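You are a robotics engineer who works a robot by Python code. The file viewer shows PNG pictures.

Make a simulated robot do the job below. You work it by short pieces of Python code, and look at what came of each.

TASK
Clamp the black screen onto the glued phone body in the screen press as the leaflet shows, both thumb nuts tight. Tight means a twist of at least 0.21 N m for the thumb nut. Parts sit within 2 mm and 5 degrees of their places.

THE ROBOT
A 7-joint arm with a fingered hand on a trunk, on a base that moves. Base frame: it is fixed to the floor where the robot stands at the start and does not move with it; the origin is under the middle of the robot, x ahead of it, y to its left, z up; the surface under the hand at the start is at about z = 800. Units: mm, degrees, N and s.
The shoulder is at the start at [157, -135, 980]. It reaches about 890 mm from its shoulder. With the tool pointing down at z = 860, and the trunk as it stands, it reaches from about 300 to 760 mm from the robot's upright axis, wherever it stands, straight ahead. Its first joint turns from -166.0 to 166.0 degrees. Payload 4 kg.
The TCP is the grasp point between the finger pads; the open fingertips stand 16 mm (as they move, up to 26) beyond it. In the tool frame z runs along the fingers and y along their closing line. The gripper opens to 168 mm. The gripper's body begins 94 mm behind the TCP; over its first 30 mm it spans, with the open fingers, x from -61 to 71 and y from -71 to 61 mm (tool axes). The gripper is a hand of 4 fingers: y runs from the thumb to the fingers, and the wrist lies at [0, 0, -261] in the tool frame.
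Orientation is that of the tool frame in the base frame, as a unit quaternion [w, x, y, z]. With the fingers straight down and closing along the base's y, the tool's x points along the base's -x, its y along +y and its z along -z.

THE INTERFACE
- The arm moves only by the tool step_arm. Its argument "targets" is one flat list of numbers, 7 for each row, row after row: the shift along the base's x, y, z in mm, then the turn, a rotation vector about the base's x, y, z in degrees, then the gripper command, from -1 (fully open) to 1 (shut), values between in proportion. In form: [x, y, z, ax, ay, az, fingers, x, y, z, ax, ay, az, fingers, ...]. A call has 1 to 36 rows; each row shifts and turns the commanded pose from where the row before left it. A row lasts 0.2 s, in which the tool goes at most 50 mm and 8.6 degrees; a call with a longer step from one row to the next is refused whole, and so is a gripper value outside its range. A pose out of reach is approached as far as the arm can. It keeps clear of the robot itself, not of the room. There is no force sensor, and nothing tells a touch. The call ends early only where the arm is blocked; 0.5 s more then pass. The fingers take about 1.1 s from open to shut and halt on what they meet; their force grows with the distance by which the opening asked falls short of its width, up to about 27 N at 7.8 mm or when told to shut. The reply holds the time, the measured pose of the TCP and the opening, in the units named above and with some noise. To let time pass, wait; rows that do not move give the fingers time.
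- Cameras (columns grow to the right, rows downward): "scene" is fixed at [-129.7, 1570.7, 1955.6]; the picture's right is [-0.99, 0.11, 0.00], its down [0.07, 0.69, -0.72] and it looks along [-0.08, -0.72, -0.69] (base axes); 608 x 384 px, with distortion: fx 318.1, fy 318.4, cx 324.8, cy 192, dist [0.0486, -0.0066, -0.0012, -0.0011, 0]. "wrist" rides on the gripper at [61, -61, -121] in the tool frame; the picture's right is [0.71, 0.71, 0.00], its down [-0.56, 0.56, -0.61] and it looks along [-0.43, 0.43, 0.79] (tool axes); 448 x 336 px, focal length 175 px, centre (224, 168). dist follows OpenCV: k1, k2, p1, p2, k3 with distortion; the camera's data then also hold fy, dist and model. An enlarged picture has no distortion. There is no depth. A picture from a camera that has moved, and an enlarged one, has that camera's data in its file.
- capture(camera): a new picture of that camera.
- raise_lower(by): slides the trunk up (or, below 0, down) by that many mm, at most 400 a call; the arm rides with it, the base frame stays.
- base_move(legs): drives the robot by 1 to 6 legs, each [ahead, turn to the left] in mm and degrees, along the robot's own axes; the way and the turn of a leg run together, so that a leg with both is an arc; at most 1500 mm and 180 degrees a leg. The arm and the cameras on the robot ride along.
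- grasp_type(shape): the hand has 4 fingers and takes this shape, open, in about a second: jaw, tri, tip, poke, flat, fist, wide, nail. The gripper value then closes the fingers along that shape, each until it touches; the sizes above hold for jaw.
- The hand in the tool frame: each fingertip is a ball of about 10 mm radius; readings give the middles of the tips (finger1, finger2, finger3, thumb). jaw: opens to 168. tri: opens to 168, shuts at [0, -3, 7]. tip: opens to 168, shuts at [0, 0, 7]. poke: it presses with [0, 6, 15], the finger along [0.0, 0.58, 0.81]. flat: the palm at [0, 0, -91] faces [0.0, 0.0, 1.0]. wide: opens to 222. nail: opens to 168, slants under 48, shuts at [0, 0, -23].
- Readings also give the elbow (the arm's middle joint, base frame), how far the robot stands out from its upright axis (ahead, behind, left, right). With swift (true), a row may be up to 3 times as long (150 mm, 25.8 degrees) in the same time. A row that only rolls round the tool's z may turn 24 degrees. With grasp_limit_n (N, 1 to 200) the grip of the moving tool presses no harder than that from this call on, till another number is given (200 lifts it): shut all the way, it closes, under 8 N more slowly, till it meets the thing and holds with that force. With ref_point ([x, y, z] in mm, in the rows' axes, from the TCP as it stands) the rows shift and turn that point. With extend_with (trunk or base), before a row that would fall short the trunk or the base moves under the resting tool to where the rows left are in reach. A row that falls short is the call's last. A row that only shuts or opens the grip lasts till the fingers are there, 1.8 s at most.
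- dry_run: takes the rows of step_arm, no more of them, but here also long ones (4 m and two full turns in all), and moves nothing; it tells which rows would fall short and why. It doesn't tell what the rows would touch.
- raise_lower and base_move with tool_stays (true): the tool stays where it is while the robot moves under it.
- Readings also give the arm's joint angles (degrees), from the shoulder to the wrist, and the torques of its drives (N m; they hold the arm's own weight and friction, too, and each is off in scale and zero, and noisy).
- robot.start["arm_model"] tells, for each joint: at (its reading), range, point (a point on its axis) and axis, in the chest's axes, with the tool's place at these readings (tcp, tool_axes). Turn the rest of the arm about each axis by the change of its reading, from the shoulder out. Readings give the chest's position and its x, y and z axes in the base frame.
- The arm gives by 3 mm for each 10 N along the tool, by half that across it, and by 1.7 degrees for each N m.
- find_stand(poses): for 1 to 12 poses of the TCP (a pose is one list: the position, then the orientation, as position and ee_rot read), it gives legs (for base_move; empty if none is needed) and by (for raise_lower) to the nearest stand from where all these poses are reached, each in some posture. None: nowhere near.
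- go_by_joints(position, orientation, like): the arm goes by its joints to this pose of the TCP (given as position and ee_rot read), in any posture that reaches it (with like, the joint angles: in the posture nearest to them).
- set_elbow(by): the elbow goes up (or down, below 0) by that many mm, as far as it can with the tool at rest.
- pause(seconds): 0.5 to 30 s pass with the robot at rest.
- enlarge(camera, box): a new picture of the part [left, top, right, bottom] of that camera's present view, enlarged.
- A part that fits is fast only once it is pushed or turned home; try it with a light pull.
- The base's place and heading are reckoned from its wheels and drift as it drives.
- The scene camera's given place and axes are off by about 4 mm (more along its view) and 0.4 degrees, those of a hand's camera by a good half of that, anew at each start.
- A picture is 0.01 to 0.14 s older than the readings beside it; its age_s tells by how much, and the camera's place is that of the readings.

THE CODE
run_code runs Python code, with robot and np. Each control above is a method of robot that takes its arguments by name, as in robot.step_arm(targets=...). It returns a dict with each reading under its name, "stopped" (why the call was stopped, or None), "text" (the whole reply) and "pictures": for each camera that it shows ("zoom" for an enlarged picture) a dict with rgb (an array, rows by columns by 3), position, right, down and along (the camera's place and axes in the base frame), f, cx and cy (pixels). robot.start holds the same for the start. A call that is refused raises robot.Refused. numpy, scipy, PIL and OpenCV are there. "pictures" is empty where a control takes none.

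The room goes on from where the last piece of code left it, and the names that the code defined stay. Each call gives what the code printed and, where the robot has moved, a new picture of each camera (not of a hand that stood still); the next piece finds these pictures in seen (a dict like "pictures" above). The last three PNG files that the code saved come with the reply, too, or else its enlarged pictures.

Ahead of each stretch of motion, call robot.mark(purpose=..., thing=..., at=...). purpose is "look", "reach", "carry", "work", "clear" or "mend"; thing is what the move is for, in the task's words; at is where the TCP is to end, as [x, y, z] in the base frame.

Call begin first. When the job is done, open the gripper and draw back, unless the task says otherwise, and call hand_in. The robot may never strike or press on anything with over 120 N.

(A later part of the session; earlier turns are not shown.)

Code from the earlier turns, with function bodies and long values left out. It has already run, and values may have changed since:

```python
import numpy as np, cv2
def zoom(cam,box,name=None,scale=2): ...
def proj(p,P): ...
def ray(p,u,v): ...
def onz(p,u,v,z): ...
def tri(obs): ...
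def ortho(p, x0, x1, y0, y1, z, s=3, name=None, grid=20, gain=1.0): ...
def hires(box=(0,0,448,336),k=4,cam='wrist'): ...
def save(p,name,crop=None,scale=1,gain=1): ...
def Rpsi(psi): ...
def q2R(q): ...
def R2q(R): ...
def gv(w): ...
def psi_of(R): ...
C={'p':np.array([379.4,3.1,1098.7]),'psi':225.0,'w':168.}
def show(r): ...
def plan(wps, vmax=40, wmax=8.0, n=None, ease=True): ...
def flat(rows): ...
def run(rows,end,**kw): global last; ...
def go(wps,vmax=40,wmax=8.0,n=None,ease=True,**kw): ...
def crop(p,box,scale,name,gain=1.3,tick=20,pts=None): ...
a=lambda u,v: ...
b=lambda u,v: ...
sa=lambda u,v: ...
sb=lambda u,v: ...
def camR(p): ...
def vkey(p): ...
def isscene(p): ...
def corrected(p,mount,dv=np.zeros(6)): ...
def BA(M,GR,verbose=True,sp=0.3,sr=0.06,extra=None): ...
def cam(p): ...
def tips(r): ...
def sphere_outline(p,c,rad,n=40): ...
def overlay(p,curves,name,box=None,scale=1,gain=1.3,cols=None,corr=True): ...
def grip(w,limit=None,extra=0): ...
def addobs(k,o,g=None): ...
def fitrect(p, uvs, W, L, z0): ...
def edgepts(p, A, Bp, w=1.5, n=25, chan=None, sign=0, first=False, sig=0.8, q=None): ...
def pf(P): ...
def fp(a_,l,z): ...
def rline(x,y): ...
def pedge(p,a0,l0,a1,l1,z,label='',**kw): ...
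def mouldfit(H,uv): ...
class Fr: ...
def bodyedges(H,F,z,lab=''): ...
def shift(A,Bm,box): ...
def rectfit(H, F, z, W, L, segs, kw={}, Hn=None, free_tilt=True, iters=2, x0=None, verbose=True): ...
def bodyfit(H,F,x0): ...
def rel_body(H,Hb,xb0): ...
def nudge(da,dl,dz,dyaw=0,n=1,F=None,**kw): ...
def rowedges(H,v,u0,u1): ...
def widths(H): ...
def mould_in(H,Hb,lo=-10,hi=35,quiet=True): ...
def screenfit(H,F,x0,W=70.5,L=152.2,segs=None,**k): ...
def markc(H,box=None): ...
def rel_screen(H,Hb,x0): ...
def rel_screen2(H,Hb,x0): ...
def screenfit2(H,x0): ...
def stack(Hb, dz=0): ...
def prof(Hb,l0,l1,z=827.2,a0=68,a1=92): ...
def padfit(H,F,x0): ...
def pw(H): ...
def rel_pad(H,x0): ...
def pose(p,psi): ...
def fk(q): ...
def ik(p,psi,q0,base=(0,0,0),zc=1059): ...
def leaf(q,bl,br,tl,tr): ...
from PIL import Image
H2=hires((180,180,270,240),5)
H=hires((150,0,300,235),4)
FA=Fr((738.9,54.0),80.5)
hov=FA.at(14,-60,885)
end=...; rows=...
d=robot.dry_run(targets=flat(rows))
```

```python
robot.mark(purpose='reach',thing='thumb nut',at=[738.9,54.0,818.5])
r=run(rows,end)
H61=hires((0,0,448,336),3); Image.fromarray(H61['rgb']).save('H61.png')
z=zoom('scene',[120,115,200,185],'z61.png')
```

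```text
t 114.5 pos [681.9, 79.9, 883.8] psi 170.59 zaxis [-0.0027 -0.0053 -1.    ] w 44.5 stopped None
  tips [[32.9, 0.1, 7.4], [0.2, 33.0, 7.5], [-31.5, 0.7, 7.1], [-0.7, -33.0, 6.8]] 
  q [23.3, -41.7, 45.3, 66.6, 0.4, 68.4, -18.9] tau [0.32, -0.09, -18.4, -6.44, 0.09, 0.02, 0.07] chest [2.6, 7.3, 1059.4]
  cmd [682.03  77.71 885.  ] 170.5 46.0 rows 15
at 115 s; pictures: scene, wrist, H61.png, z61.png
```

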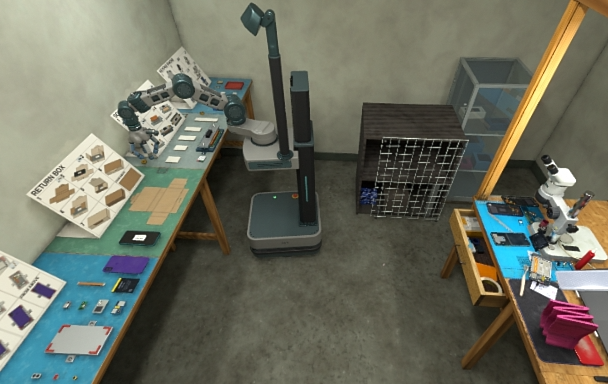

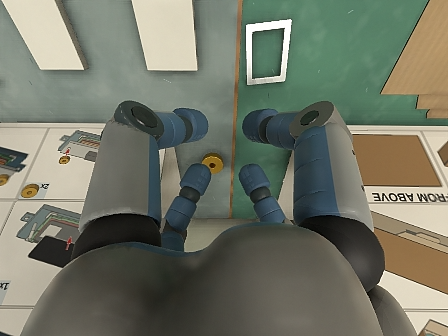

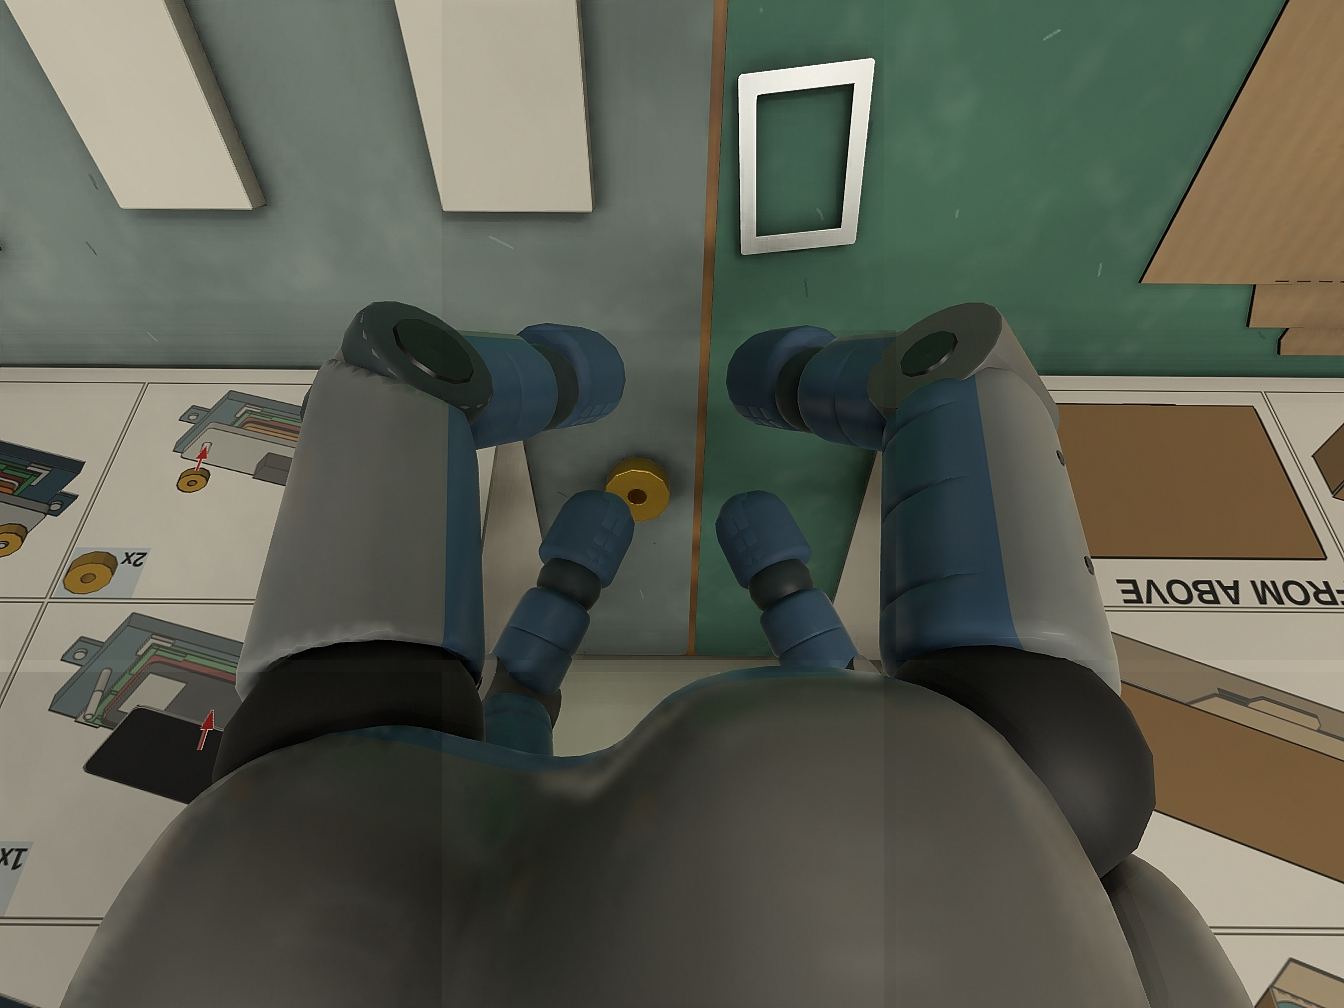

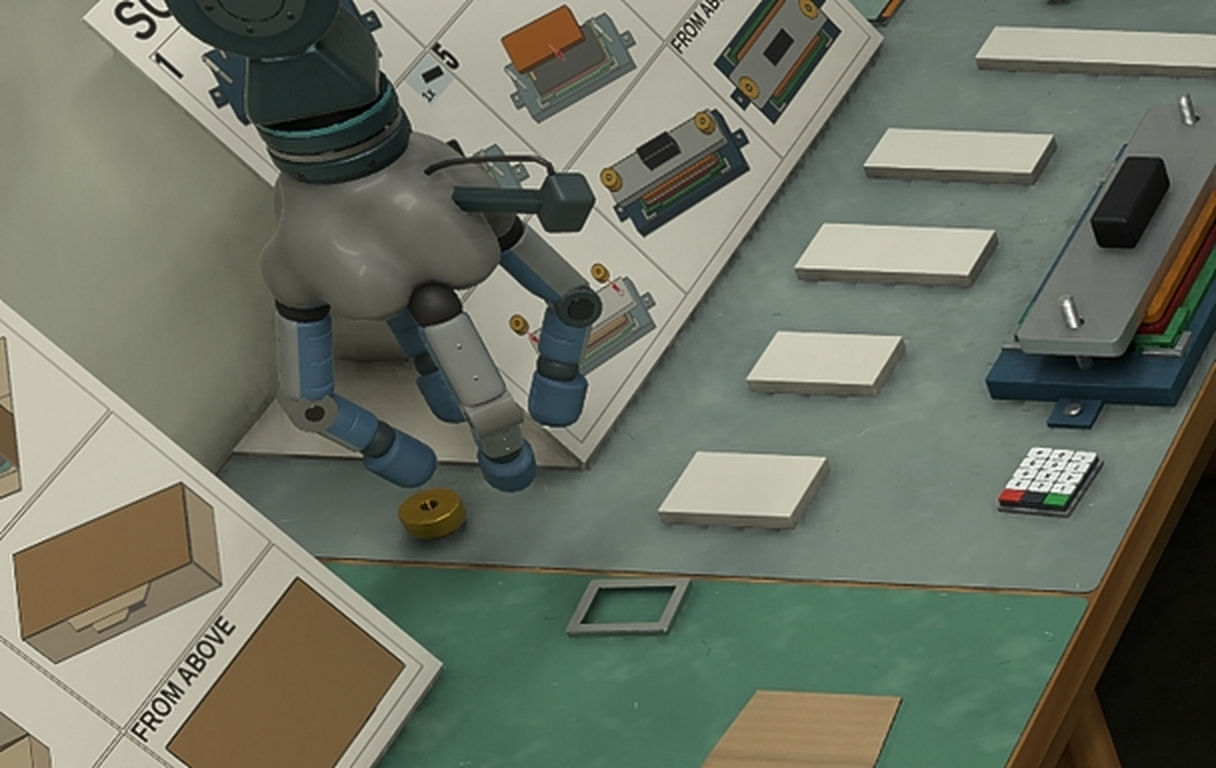

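```python
cH=cam(H61)
print('cam',FA.to(cH['position']),cH['position'][2],'tcp',FA.to(np.array(r['position'])))
for nm,(u,v),z in [('nut hole',(637,496),815),('L foot1',(524,441),802),('L foot2',(541,520),802),('R foot1',(877,455),802),('R foot2',(836,594),802),('Lbottom',(100,367),801),('Rbottom',(1200,377),801)]:
    print(nm,np.round(FA.to(onz(cH,u,v,z)),1))
Hn=hires((195,145,235,180),6); 
Image.fromarray(Hn['rgb']).resize((960,840),Image.LANCZOS).save('Hn.png')
FA.ortho(Hn,-25,25,-25,25,815,16,'o1.png',grid=5)
zs=zoom('scene',[138,155,158,170],'zs.png')
```

```text
cam [  14.61840441 -143.07172265] 1004.707295234122 tcp [ 16.13708355 -60.49301228]
nut hole [-1.1 -0.3]
L foot1 [-51.7 -20.7]
L foot2 [-50.8  25.1]
R foot1 [107.6 -15.1]
R foot2 [107.3  77.1]
Lbottom [-220.6  -53.4]
Rbottom [231.1 -53.6]
at 115 s; pictures: Hn.png, o1.png, zs.png
```

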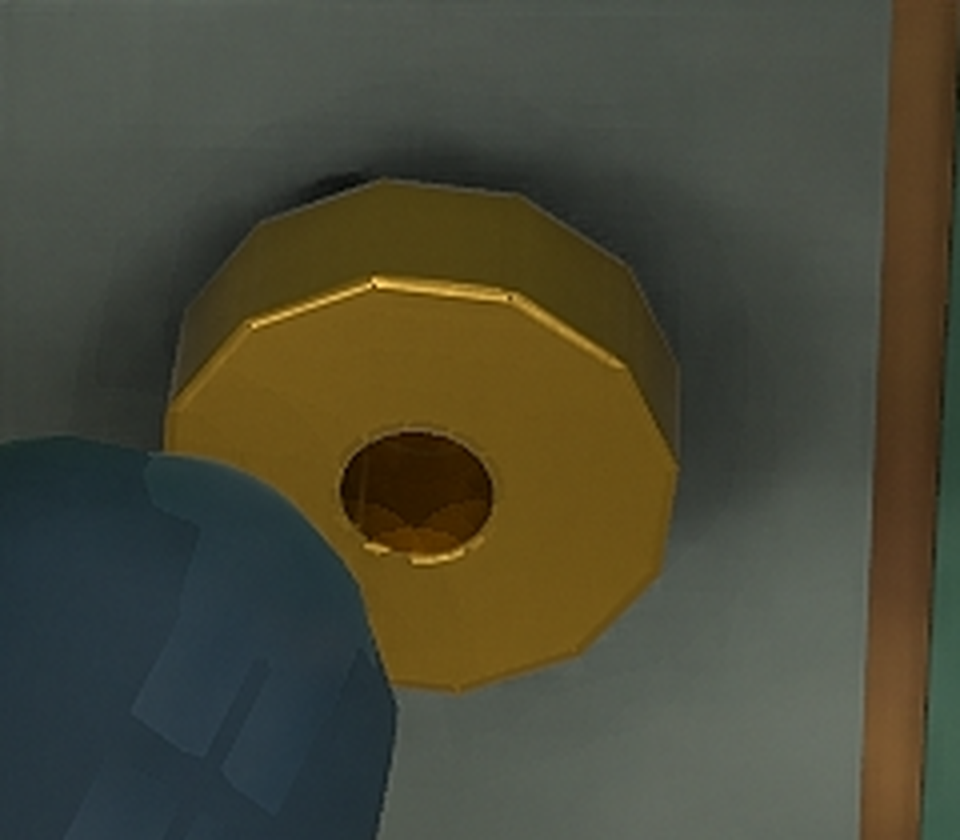

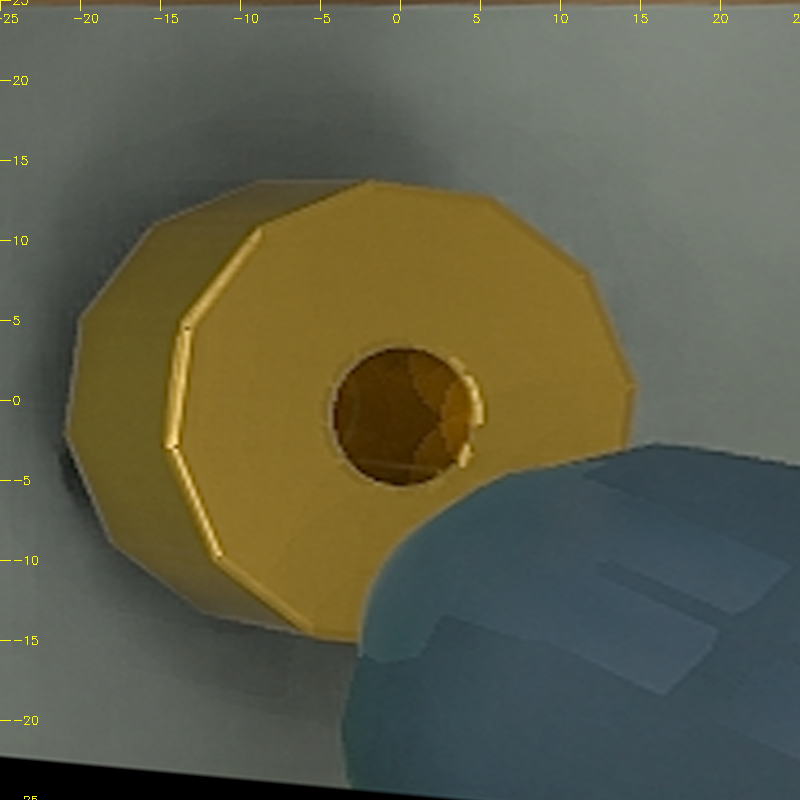

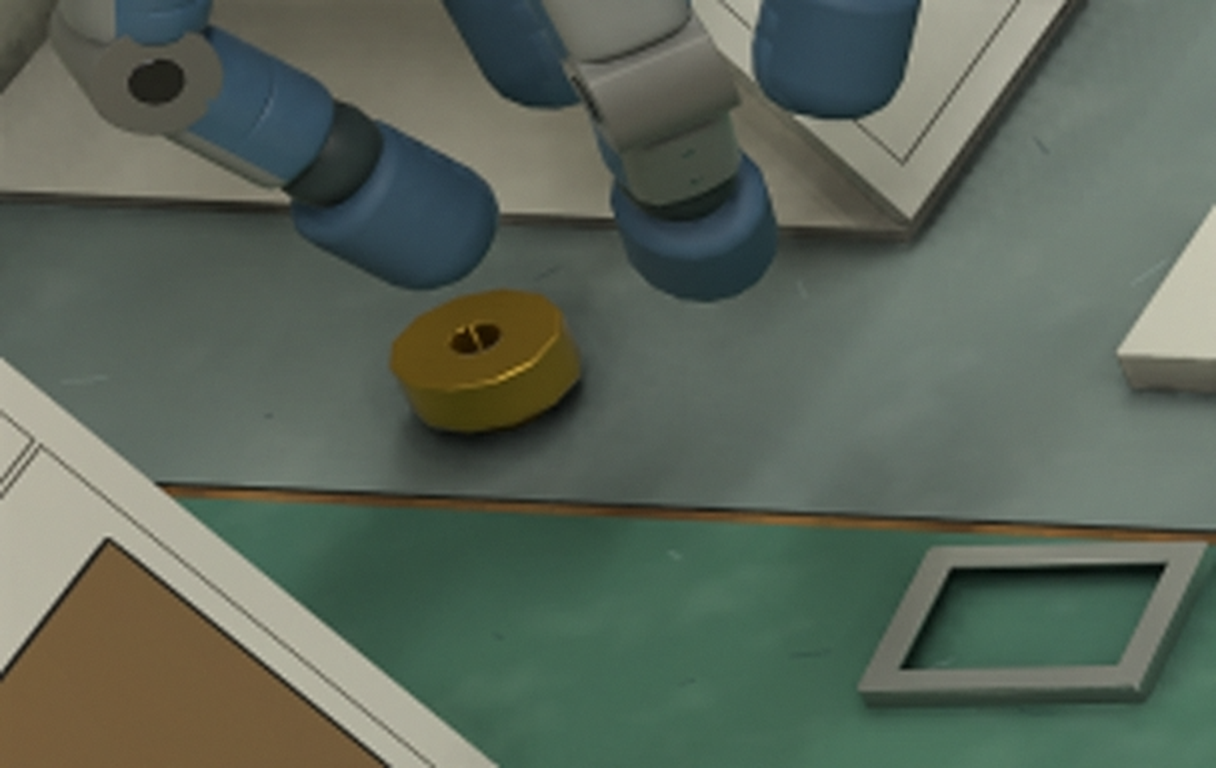

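```python
He=hires((150,135,190,200),6); Image.fromarray(He['rgb']).resize((720,1170),Image.LANCZOS).save('He.png')
def onboard(p,u,v):
    o,d=ray(cam(p),u,v)
    n=np.r_[FA.v*np.sin(np.radians(60)),-np.cos(np.radians(60))]; P0=FA.at(0,-53.4,801)
    X=o+d*((P0-o)@n)/(d@n); return np.r_[FA.to(X),X[2]]
for uv in [(497,447),(483,540),(881,450)]: print(np.round(onboard(H61,*uv),1))
zs2=zoom('scene',[130,120,180,170],'zs2.png')
print(np.round(tips(r),1))
```

```text
[-52.9 -35.7 831.6]
[-52.9 -16.9 864.2]
[ 95.1 -35.9 831.3]
[[662.8 106.7 876.3]
 [708.6  99.2 876.1]
 [700.8  54.7 876.8]
 [655.5  60.1 877.2]]
at 115 s; pictures: He.png, zs2.png
```

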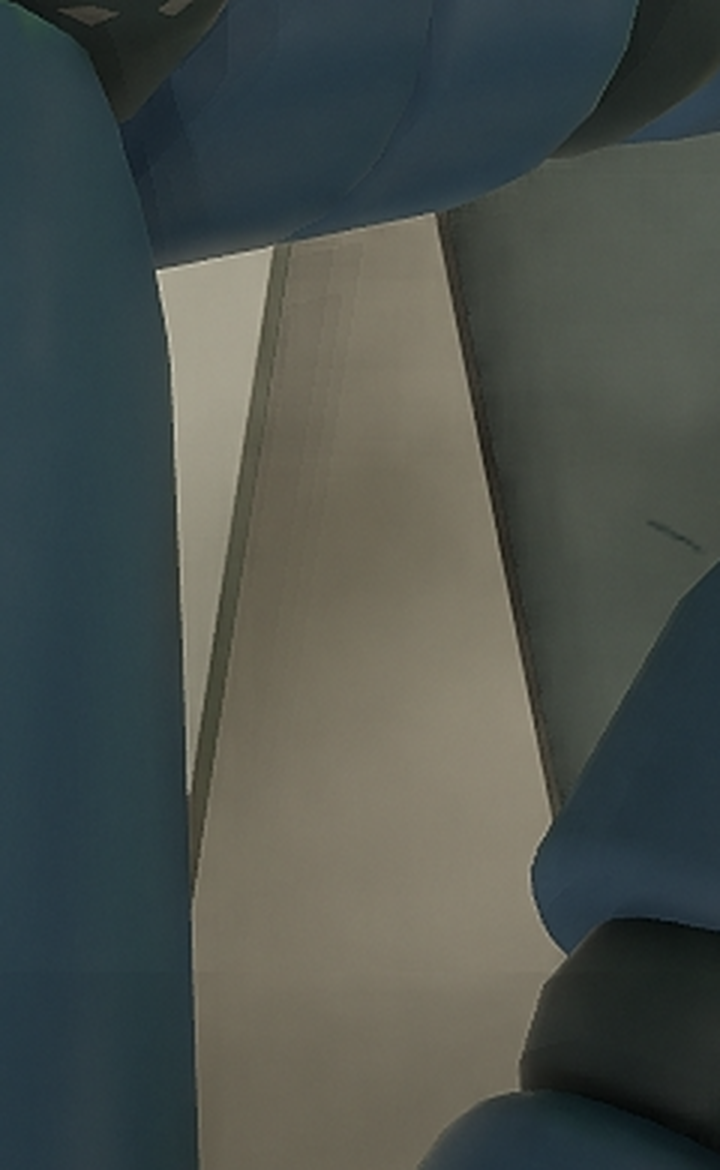

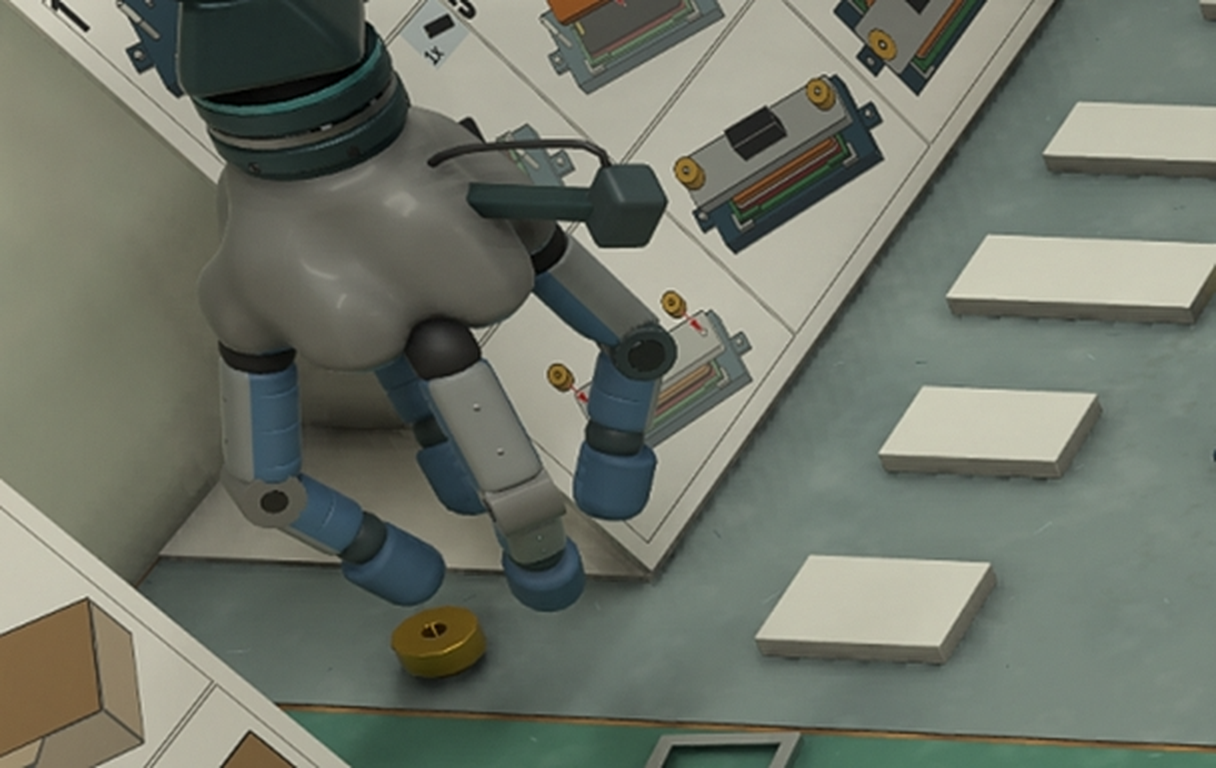

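```python
r=go([(FA.at(19,-40,870),170.5,48),(FA.at(17,-16,853),170.5,51),(FA.at(6,-1.0,838),170.5,52)],vmax=20)
H62=hires((0,0,448,336),3); Image.fromarray(H62['rgb']).save('H62.png')
Hn=hires((190,125,260,200),6); 
FA.ortho(Hn,-45,45,-45,45,815,10,'o1.png',grid=5)
zs2=zoom('scene',[120,120,180,175],'zs2.png')
print('tcp',FA.to(np.array(r['position'])),'tips',np.round(FA.to(tips(r)),1),'cam',FA.to(cam(Hn)['position']))
```

```text
t 116.1 pos [738.8, 60.1, 837.4] psi 170.38 zaxis [ 0.0009 -0.0027 -1.    ] w 49.0 stopped None
  tips [[35.4, -0.2, 7.3], [0.3, 35.0, 7.3], [-34.7, 0.2, 7.2], [0.0, -34.5, 7.1]] 
  q [14.8, -27.6, 60.4, 48.5, 0.5, 71.1, -24.6] tau [0.04, -0.23, -20.07, -6.34, 0.08, -0.02, -0.04] chest [2.5, 7.2, 1059.4]
  cmd [738.9   60.08 838.  ] 170.5 52.0 rows 6
tcp [ 5.99983741 -1.10541896] tips [[ 30.9 -26.2]
 [ 30.9  23.5]
 [-18.5  23.5]
 [-18.4 -25.5]] cam [  6.26699036 -83.27909542]
at 116 s; pictures: scene, wrist, H62.png, o1.png, zs2.png
```

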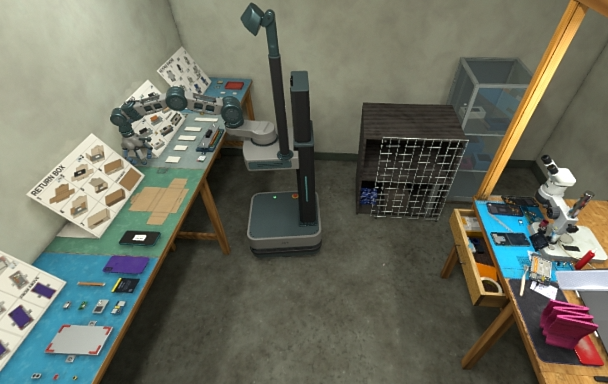

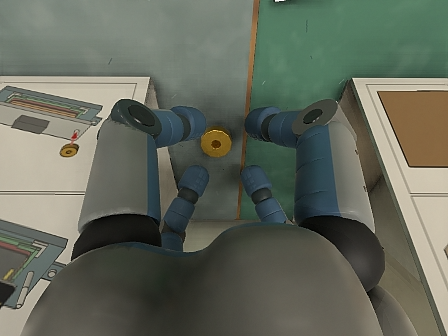

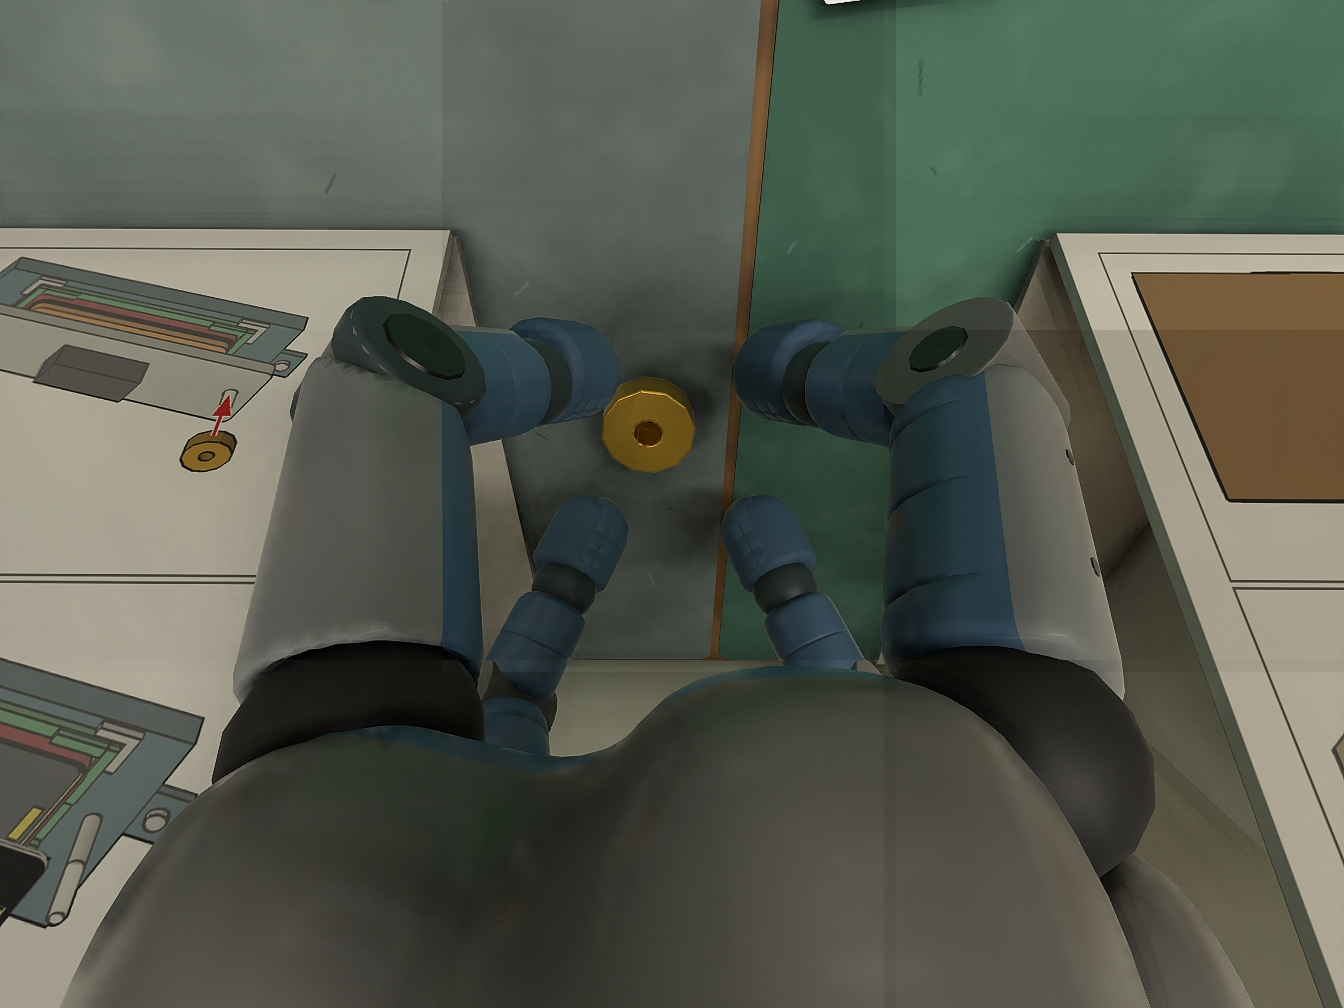

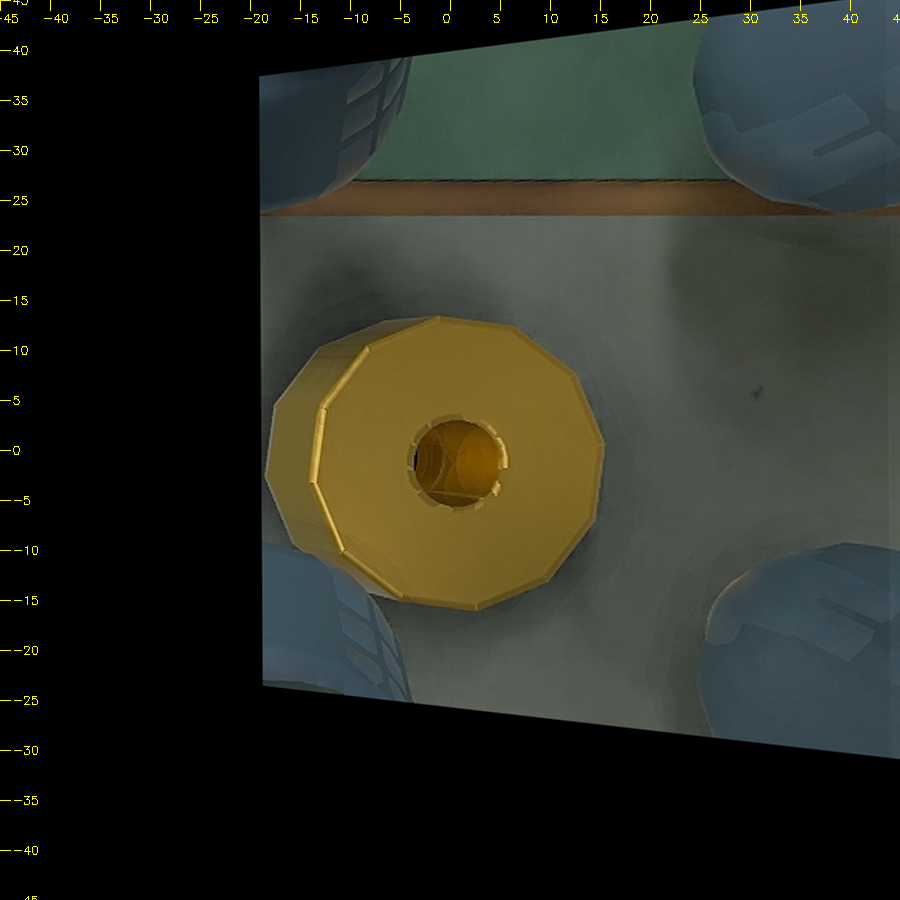

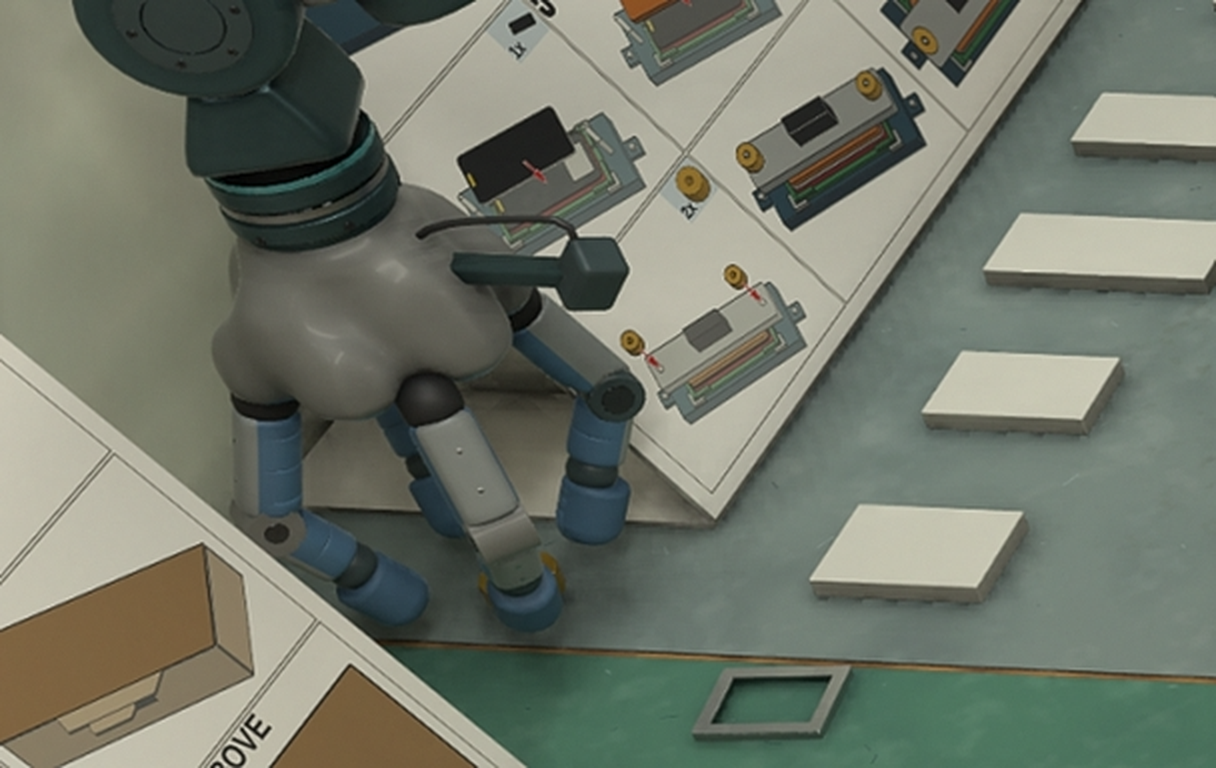

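```python
r=go([(FA.at(5.5,0.5,819.3),170.5,52)],n=4)
rows=[[0,0,0,0,0,0,gv(w)] for w in (45,39,33,27,0)]
r=run(rows,np.r_[C['p'],C['psi'],0],grasp_limit_n=20)
Hn=hires((190,125,260,200),6); Image.fromarray(Hn['rgb']).resize((840,900),Image.LANCZOS).save('Hn.png')
FA.ortho(Hn,-35,45,-35,35,815,12,'o1.png',grid=5)
print('tcp',FA.to(np.array(r['position'])),'tips',np.round(FA.to(tips(r)),1),'cam',FA.to(cam(Hn)['position']))
```

```text
t 117.3 pos [740.7, 60.5, 818.7] psi 170.38 zaxis [ 0.0026 -0.0036 -1.    ] w 49.0 stopped None
  tips [[35.4, -0.2, 7.3], [0.3, 35.0, 7.3], [-34.7, 0.2, 7.2], [0.0, -34.5, 7.1]] 
  q [15.0, -27.7, 62.1, 49.3, 0.6, 68.6, -24.7] tau [0.16, -0.01, -20.23, -6.29, -0.02, -0.02, 0.03] chest [2.5, 7.3, 1059.4]
  cmd [740.3   59.34 819.3 ] 170.5 52.0 rows 4
t 118.8 pos [740.7, 60.5, 818.7] psi 170.38 zaxis [ 0.0026 -0.0036 -1.    ] w 37.5 stopped None
  tips [[20.1, -0.7, 3.3], [0.6, 18.4, 3.4], [-21.5, 0.1, 3.3], [-0.3, -22.0, 4.1]] 
  q [15.0, -27.7, 62.1, 49.3, 0.6, 68.6, -24.7] tau [-0.01, 0.23, -20.26, -6.8, 0.01, 0.05, 0.02] chest [2.5, 7.3, 1059.4]
  cmd [740.3   59.34 819.3 ] 170.5 0.0 rows 5
tcp [6.7079421  0.70250464] tips [[ 20.4 -14. ]
 [ 20.1  13.3]
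 [ -8.5  16. ]
 [ -9.  -14.7]] cam [  5.9216696  -83.52542487]
at 119 s; pictures: scene, wrist, Hn.png, o1.png
```

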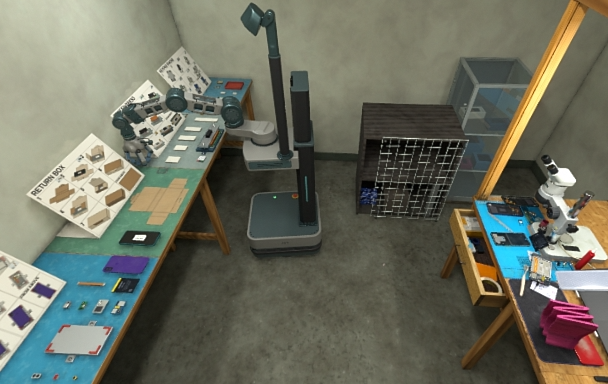

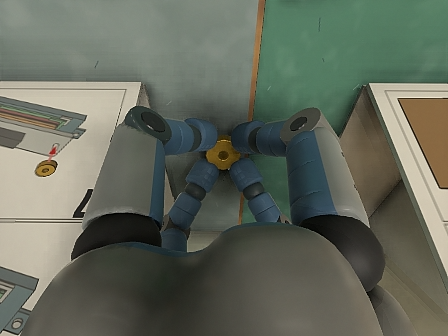

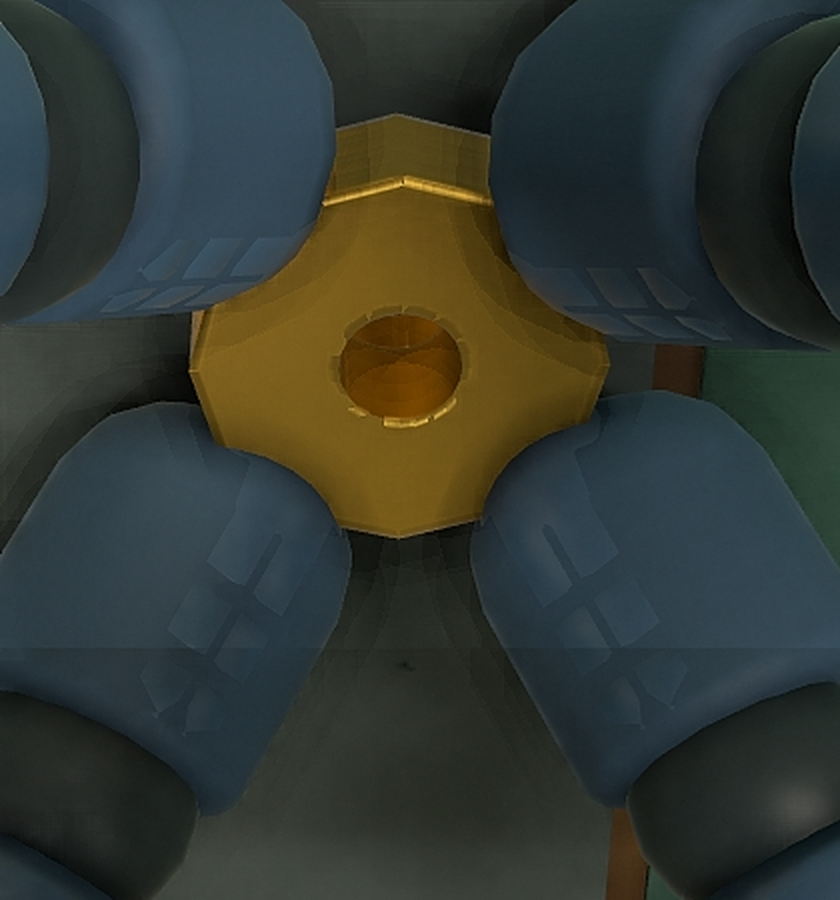

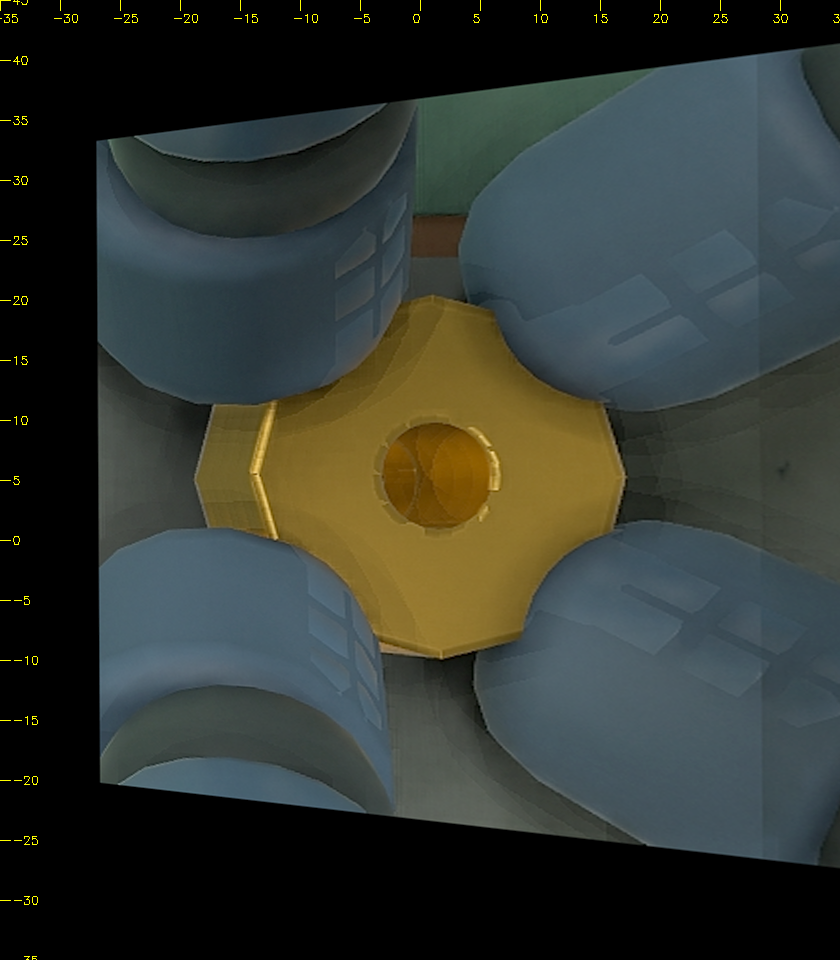

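```python
from scipy.optimize import least_squares
from scipy.spatial.transform import Rotation as Rot
Hg=Hn
im=Image.fromarray(Hg['rgb']).crop((80,40,320,290)).resize((960,1000),Image.BICUBIC); 
im=Image.fromarray((255*(np.array(im)/255.)**0.7).astype(np.uint8)); im.save('Hg.png')
c62=H62['rgb'][365:485,590:710]; Image.fromarray((255*(np.array(Image.fromarray(c62).resize((960,960),Image.BICUBIC))/255.)**0.7).astype(np.uint8)).save('H62c.png')
zs2=zoom('scene',[135,150,160,170],'zs2.png')
```

```text
at 119 s; pictures: Hg.png, H62c.png, zs2.png
```

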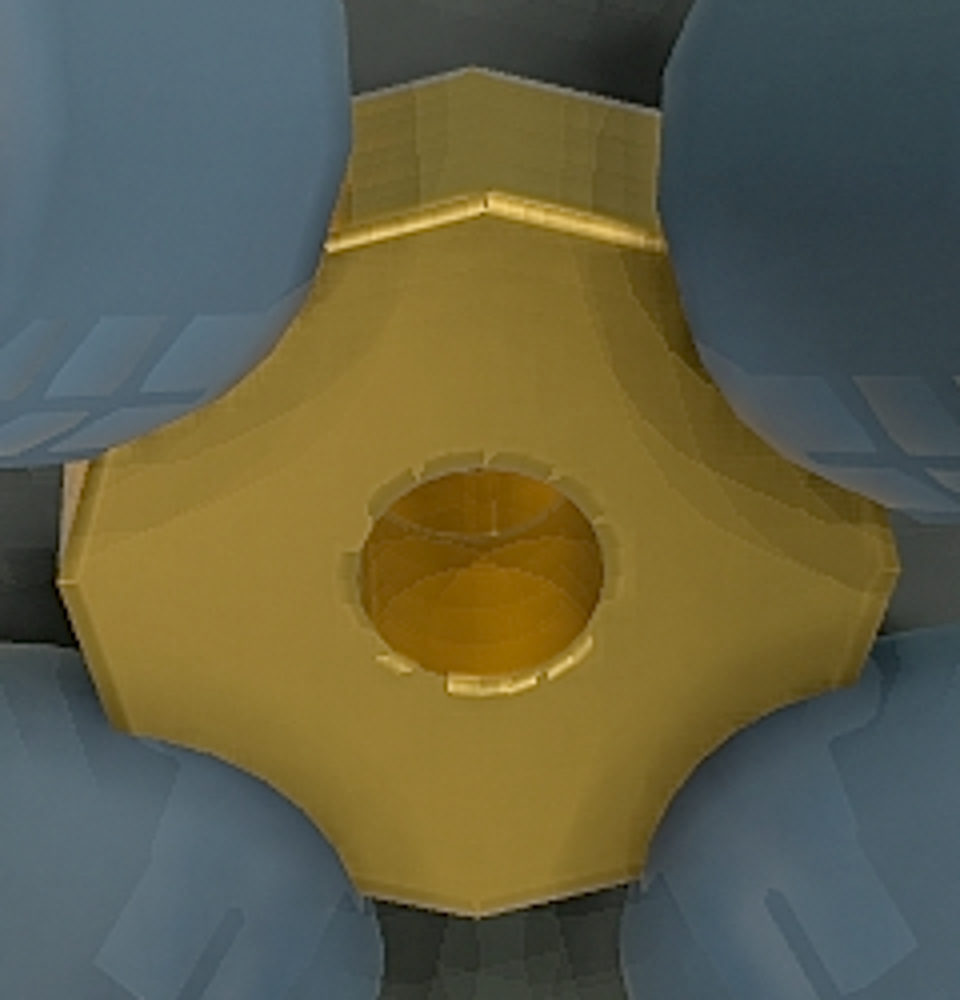

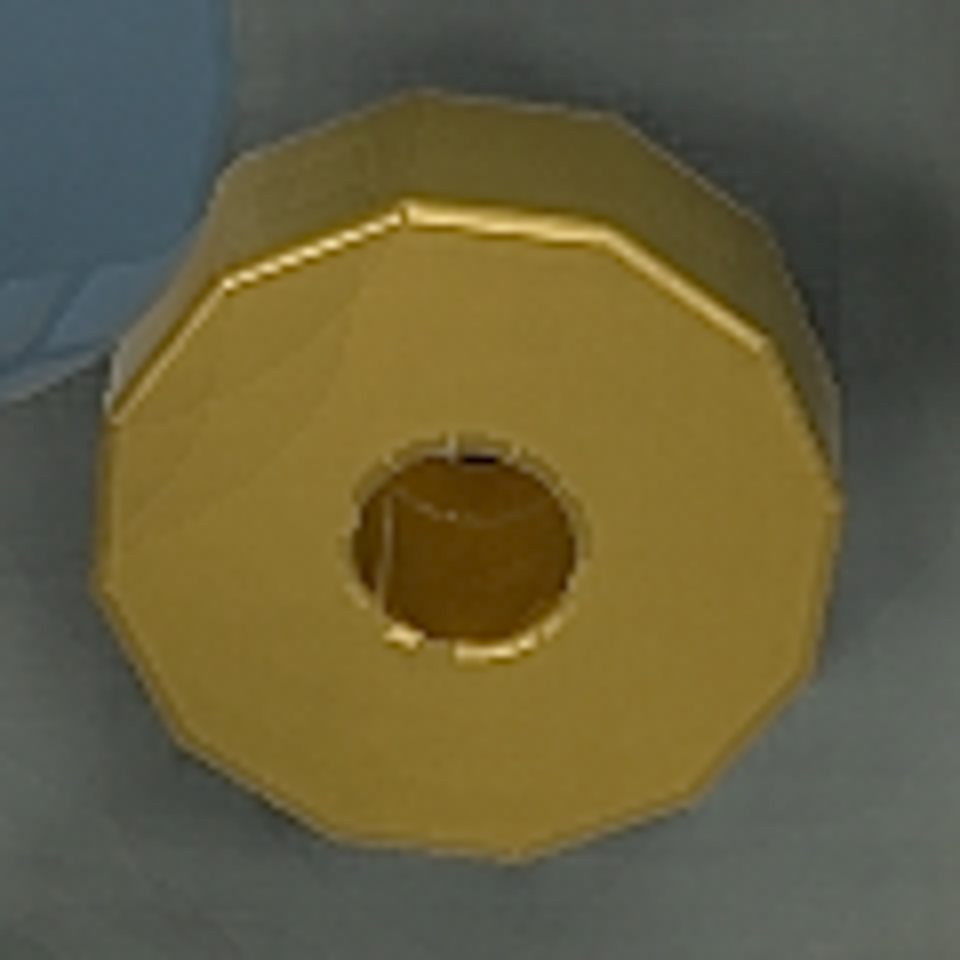

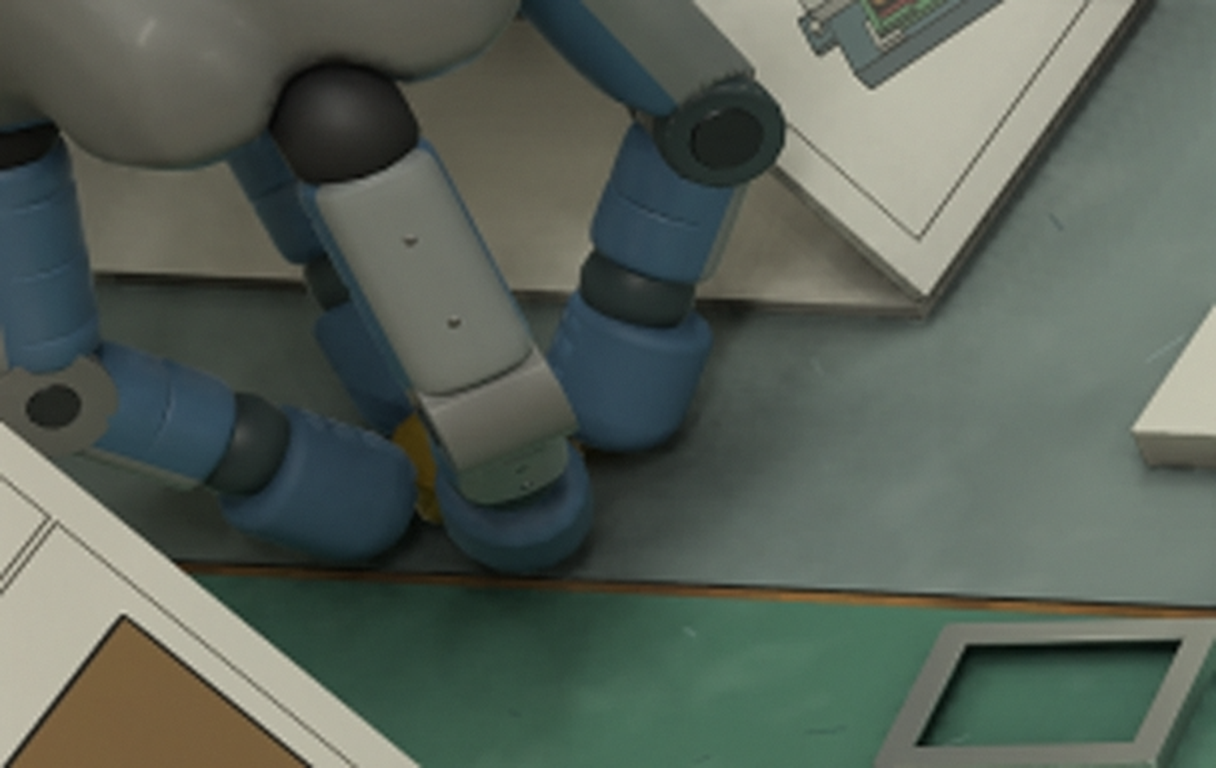

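```python
def nutpts(c,tilt,ph,R,idx,dz=0):
    a=np.radians(ph+30*np.array(idx,float))
    P=np.stack([R*np.cos(a),R*np.sin(a),np.zeros(len(a))+dz],1)
    return P@Rot.from_rotvec(np.radians([tilt[0],tilt[1],0])).as_matrix().T+c
top=np.array([(405,200),(612,232),(772,343),(846,497),(812,672),(697,803),(518,864),(330,843),(172,742),(89,585),(100,418),(217,281)])/8+[590,365]
bot=np.array([(420,88),(614,115),(768,225),(238,160)])/8+[590,365]; bi=[0,1,2,11]
c62=cam(H62)
def res(x):
    c=np.r_[x[0],x[1],814.5]
    return np.r_[(proj(c62,nutpts(c,x[5:7],x[2],x[3],-np.arange(12)))-top).ravel(),(proj(c62,nutpts(c,x[5:7],x[2],x[3],-np.array(bi),-x[4]))-bot).ravel()]
s=least_squares(res,[739,54,180,14.6,10,0,0]); print(np.round(s.x,2),np.std(s.fun))
s=least_squares(lambda x:res(np.r_[x,0,0]),[739,54,180,14.6,10]); print(np.round(s.x,2),np.std(s.fun))
NR,NH=s.x[3],s.x[4]
def nutfit(Hp,top,ti,bot,bi,c0,ph0):
    cc=cam(Hp); top=np.array(top,float); bot=np.array(bot,float)
    def res(x):
        e=(proj(cc,nutpts(x[:3],x[4:6],x[3],NR,-np.array(ti)))-top).ravel()
        if len(bi): e=np.r_[e,(proj(cc,nutpts(x[:3],x[4:6],x[3],NR,-np.array(bi),-NH))-bot).ravel()]
        return e
    s=least_squares(res,np.r_[c0,ph0,0,0]); return s
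s=nutfit(Hg,np.array([(487,190),(901,572),(479,919),(57,583)])/4+[80,40],[0,3,6,9],np.array([(473,66)])/4+[80,40],[0],[740,59,817],170)
print(np.round(s.x,2),np.round(s.fun,2))
n=Rot.from_rotvec(np.radians([s.x[4],s.x[5],0])).as_matrix()[:,2]
print('centre FA',FA.to(s.x[:3]),'axis lean (a,l) deg',np.degrees([n[:2]@FA.u,n[:2]@FA.v]))
```

```text
[739.67  52.5  177.7   14.98   9.75  -0.5    0.37] 0.4199008859435977
[739.66  52.48 177.89  14.97   9.81] 0.4330278243114605
[739.77  59.31 817.14 169.99  -3.33  -2.35] [-0.18  0.21  0.41 -0.44 -0.34  0.11 -0.04 -0.16  0.14  0.27]
centre FA [ 5.38418156 -0.02267859] axis lean (a,l) deg [ 2.89140141 -2.86688176]
at 119 s; pictures: none, as the robot has not moved
```

```python
robot.mark(purpose='mend',thing='thumb nut',at=[740.3,59.3,819.0])
rows=[[0,0,0,0,0,0,gv(w)] for w in (28,33,38)]
r=run(rows,np.r_[C['p'],C['psi'],38])
Hn=hires((190,125,260,200),6); Image.fromarray(Hn['rgb']).resize((840,900),Image.LANCZOS).save('Hn.png')
FA.ortho(Hn,-35,45,-35,35,815,12,'o1.png',grid=5)
print('tcp',FA.to(np.array(r['position'])),'tips',np.round(FA.to(tips(r)),1),'cam',FA.to(cam(Hn)['position']))
```

```text
t 119.9 pos [740.7, 60.5, 819.0] psi 170.38 zaxis [ 0.0026 -0.0036 -1.    ] w 39.1 stopped None
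  tips [[21.4, -0.2, 3.1], [0.2, 21.5, 3.6], [-23.4, 0.5, 4.3], [0.1, -23.6, 4.4]] 
  q [15.0, -27.7, 62.1, 49.3, 0.6, 68.6, -24.7] tau [-0.22, 0.18, -19.89, -6.53, 0.0, 0.1, -0.02] chest [2.4, 7.3, 1059.4]
  cmd [740.3   59.34 819.3 ] 170.5 38.0 rows 3
tcp [6.7079421  0.70250464] tips [[ 21.7 -14.5]
 [ 22.   15.8]
 [ -9.5  17.6]
 [ -9.9 -16.1]] cam [  5.72402646 -83.49270559]
at 120 s; pictures: scene, wrist, Hn.png, o1.png
```

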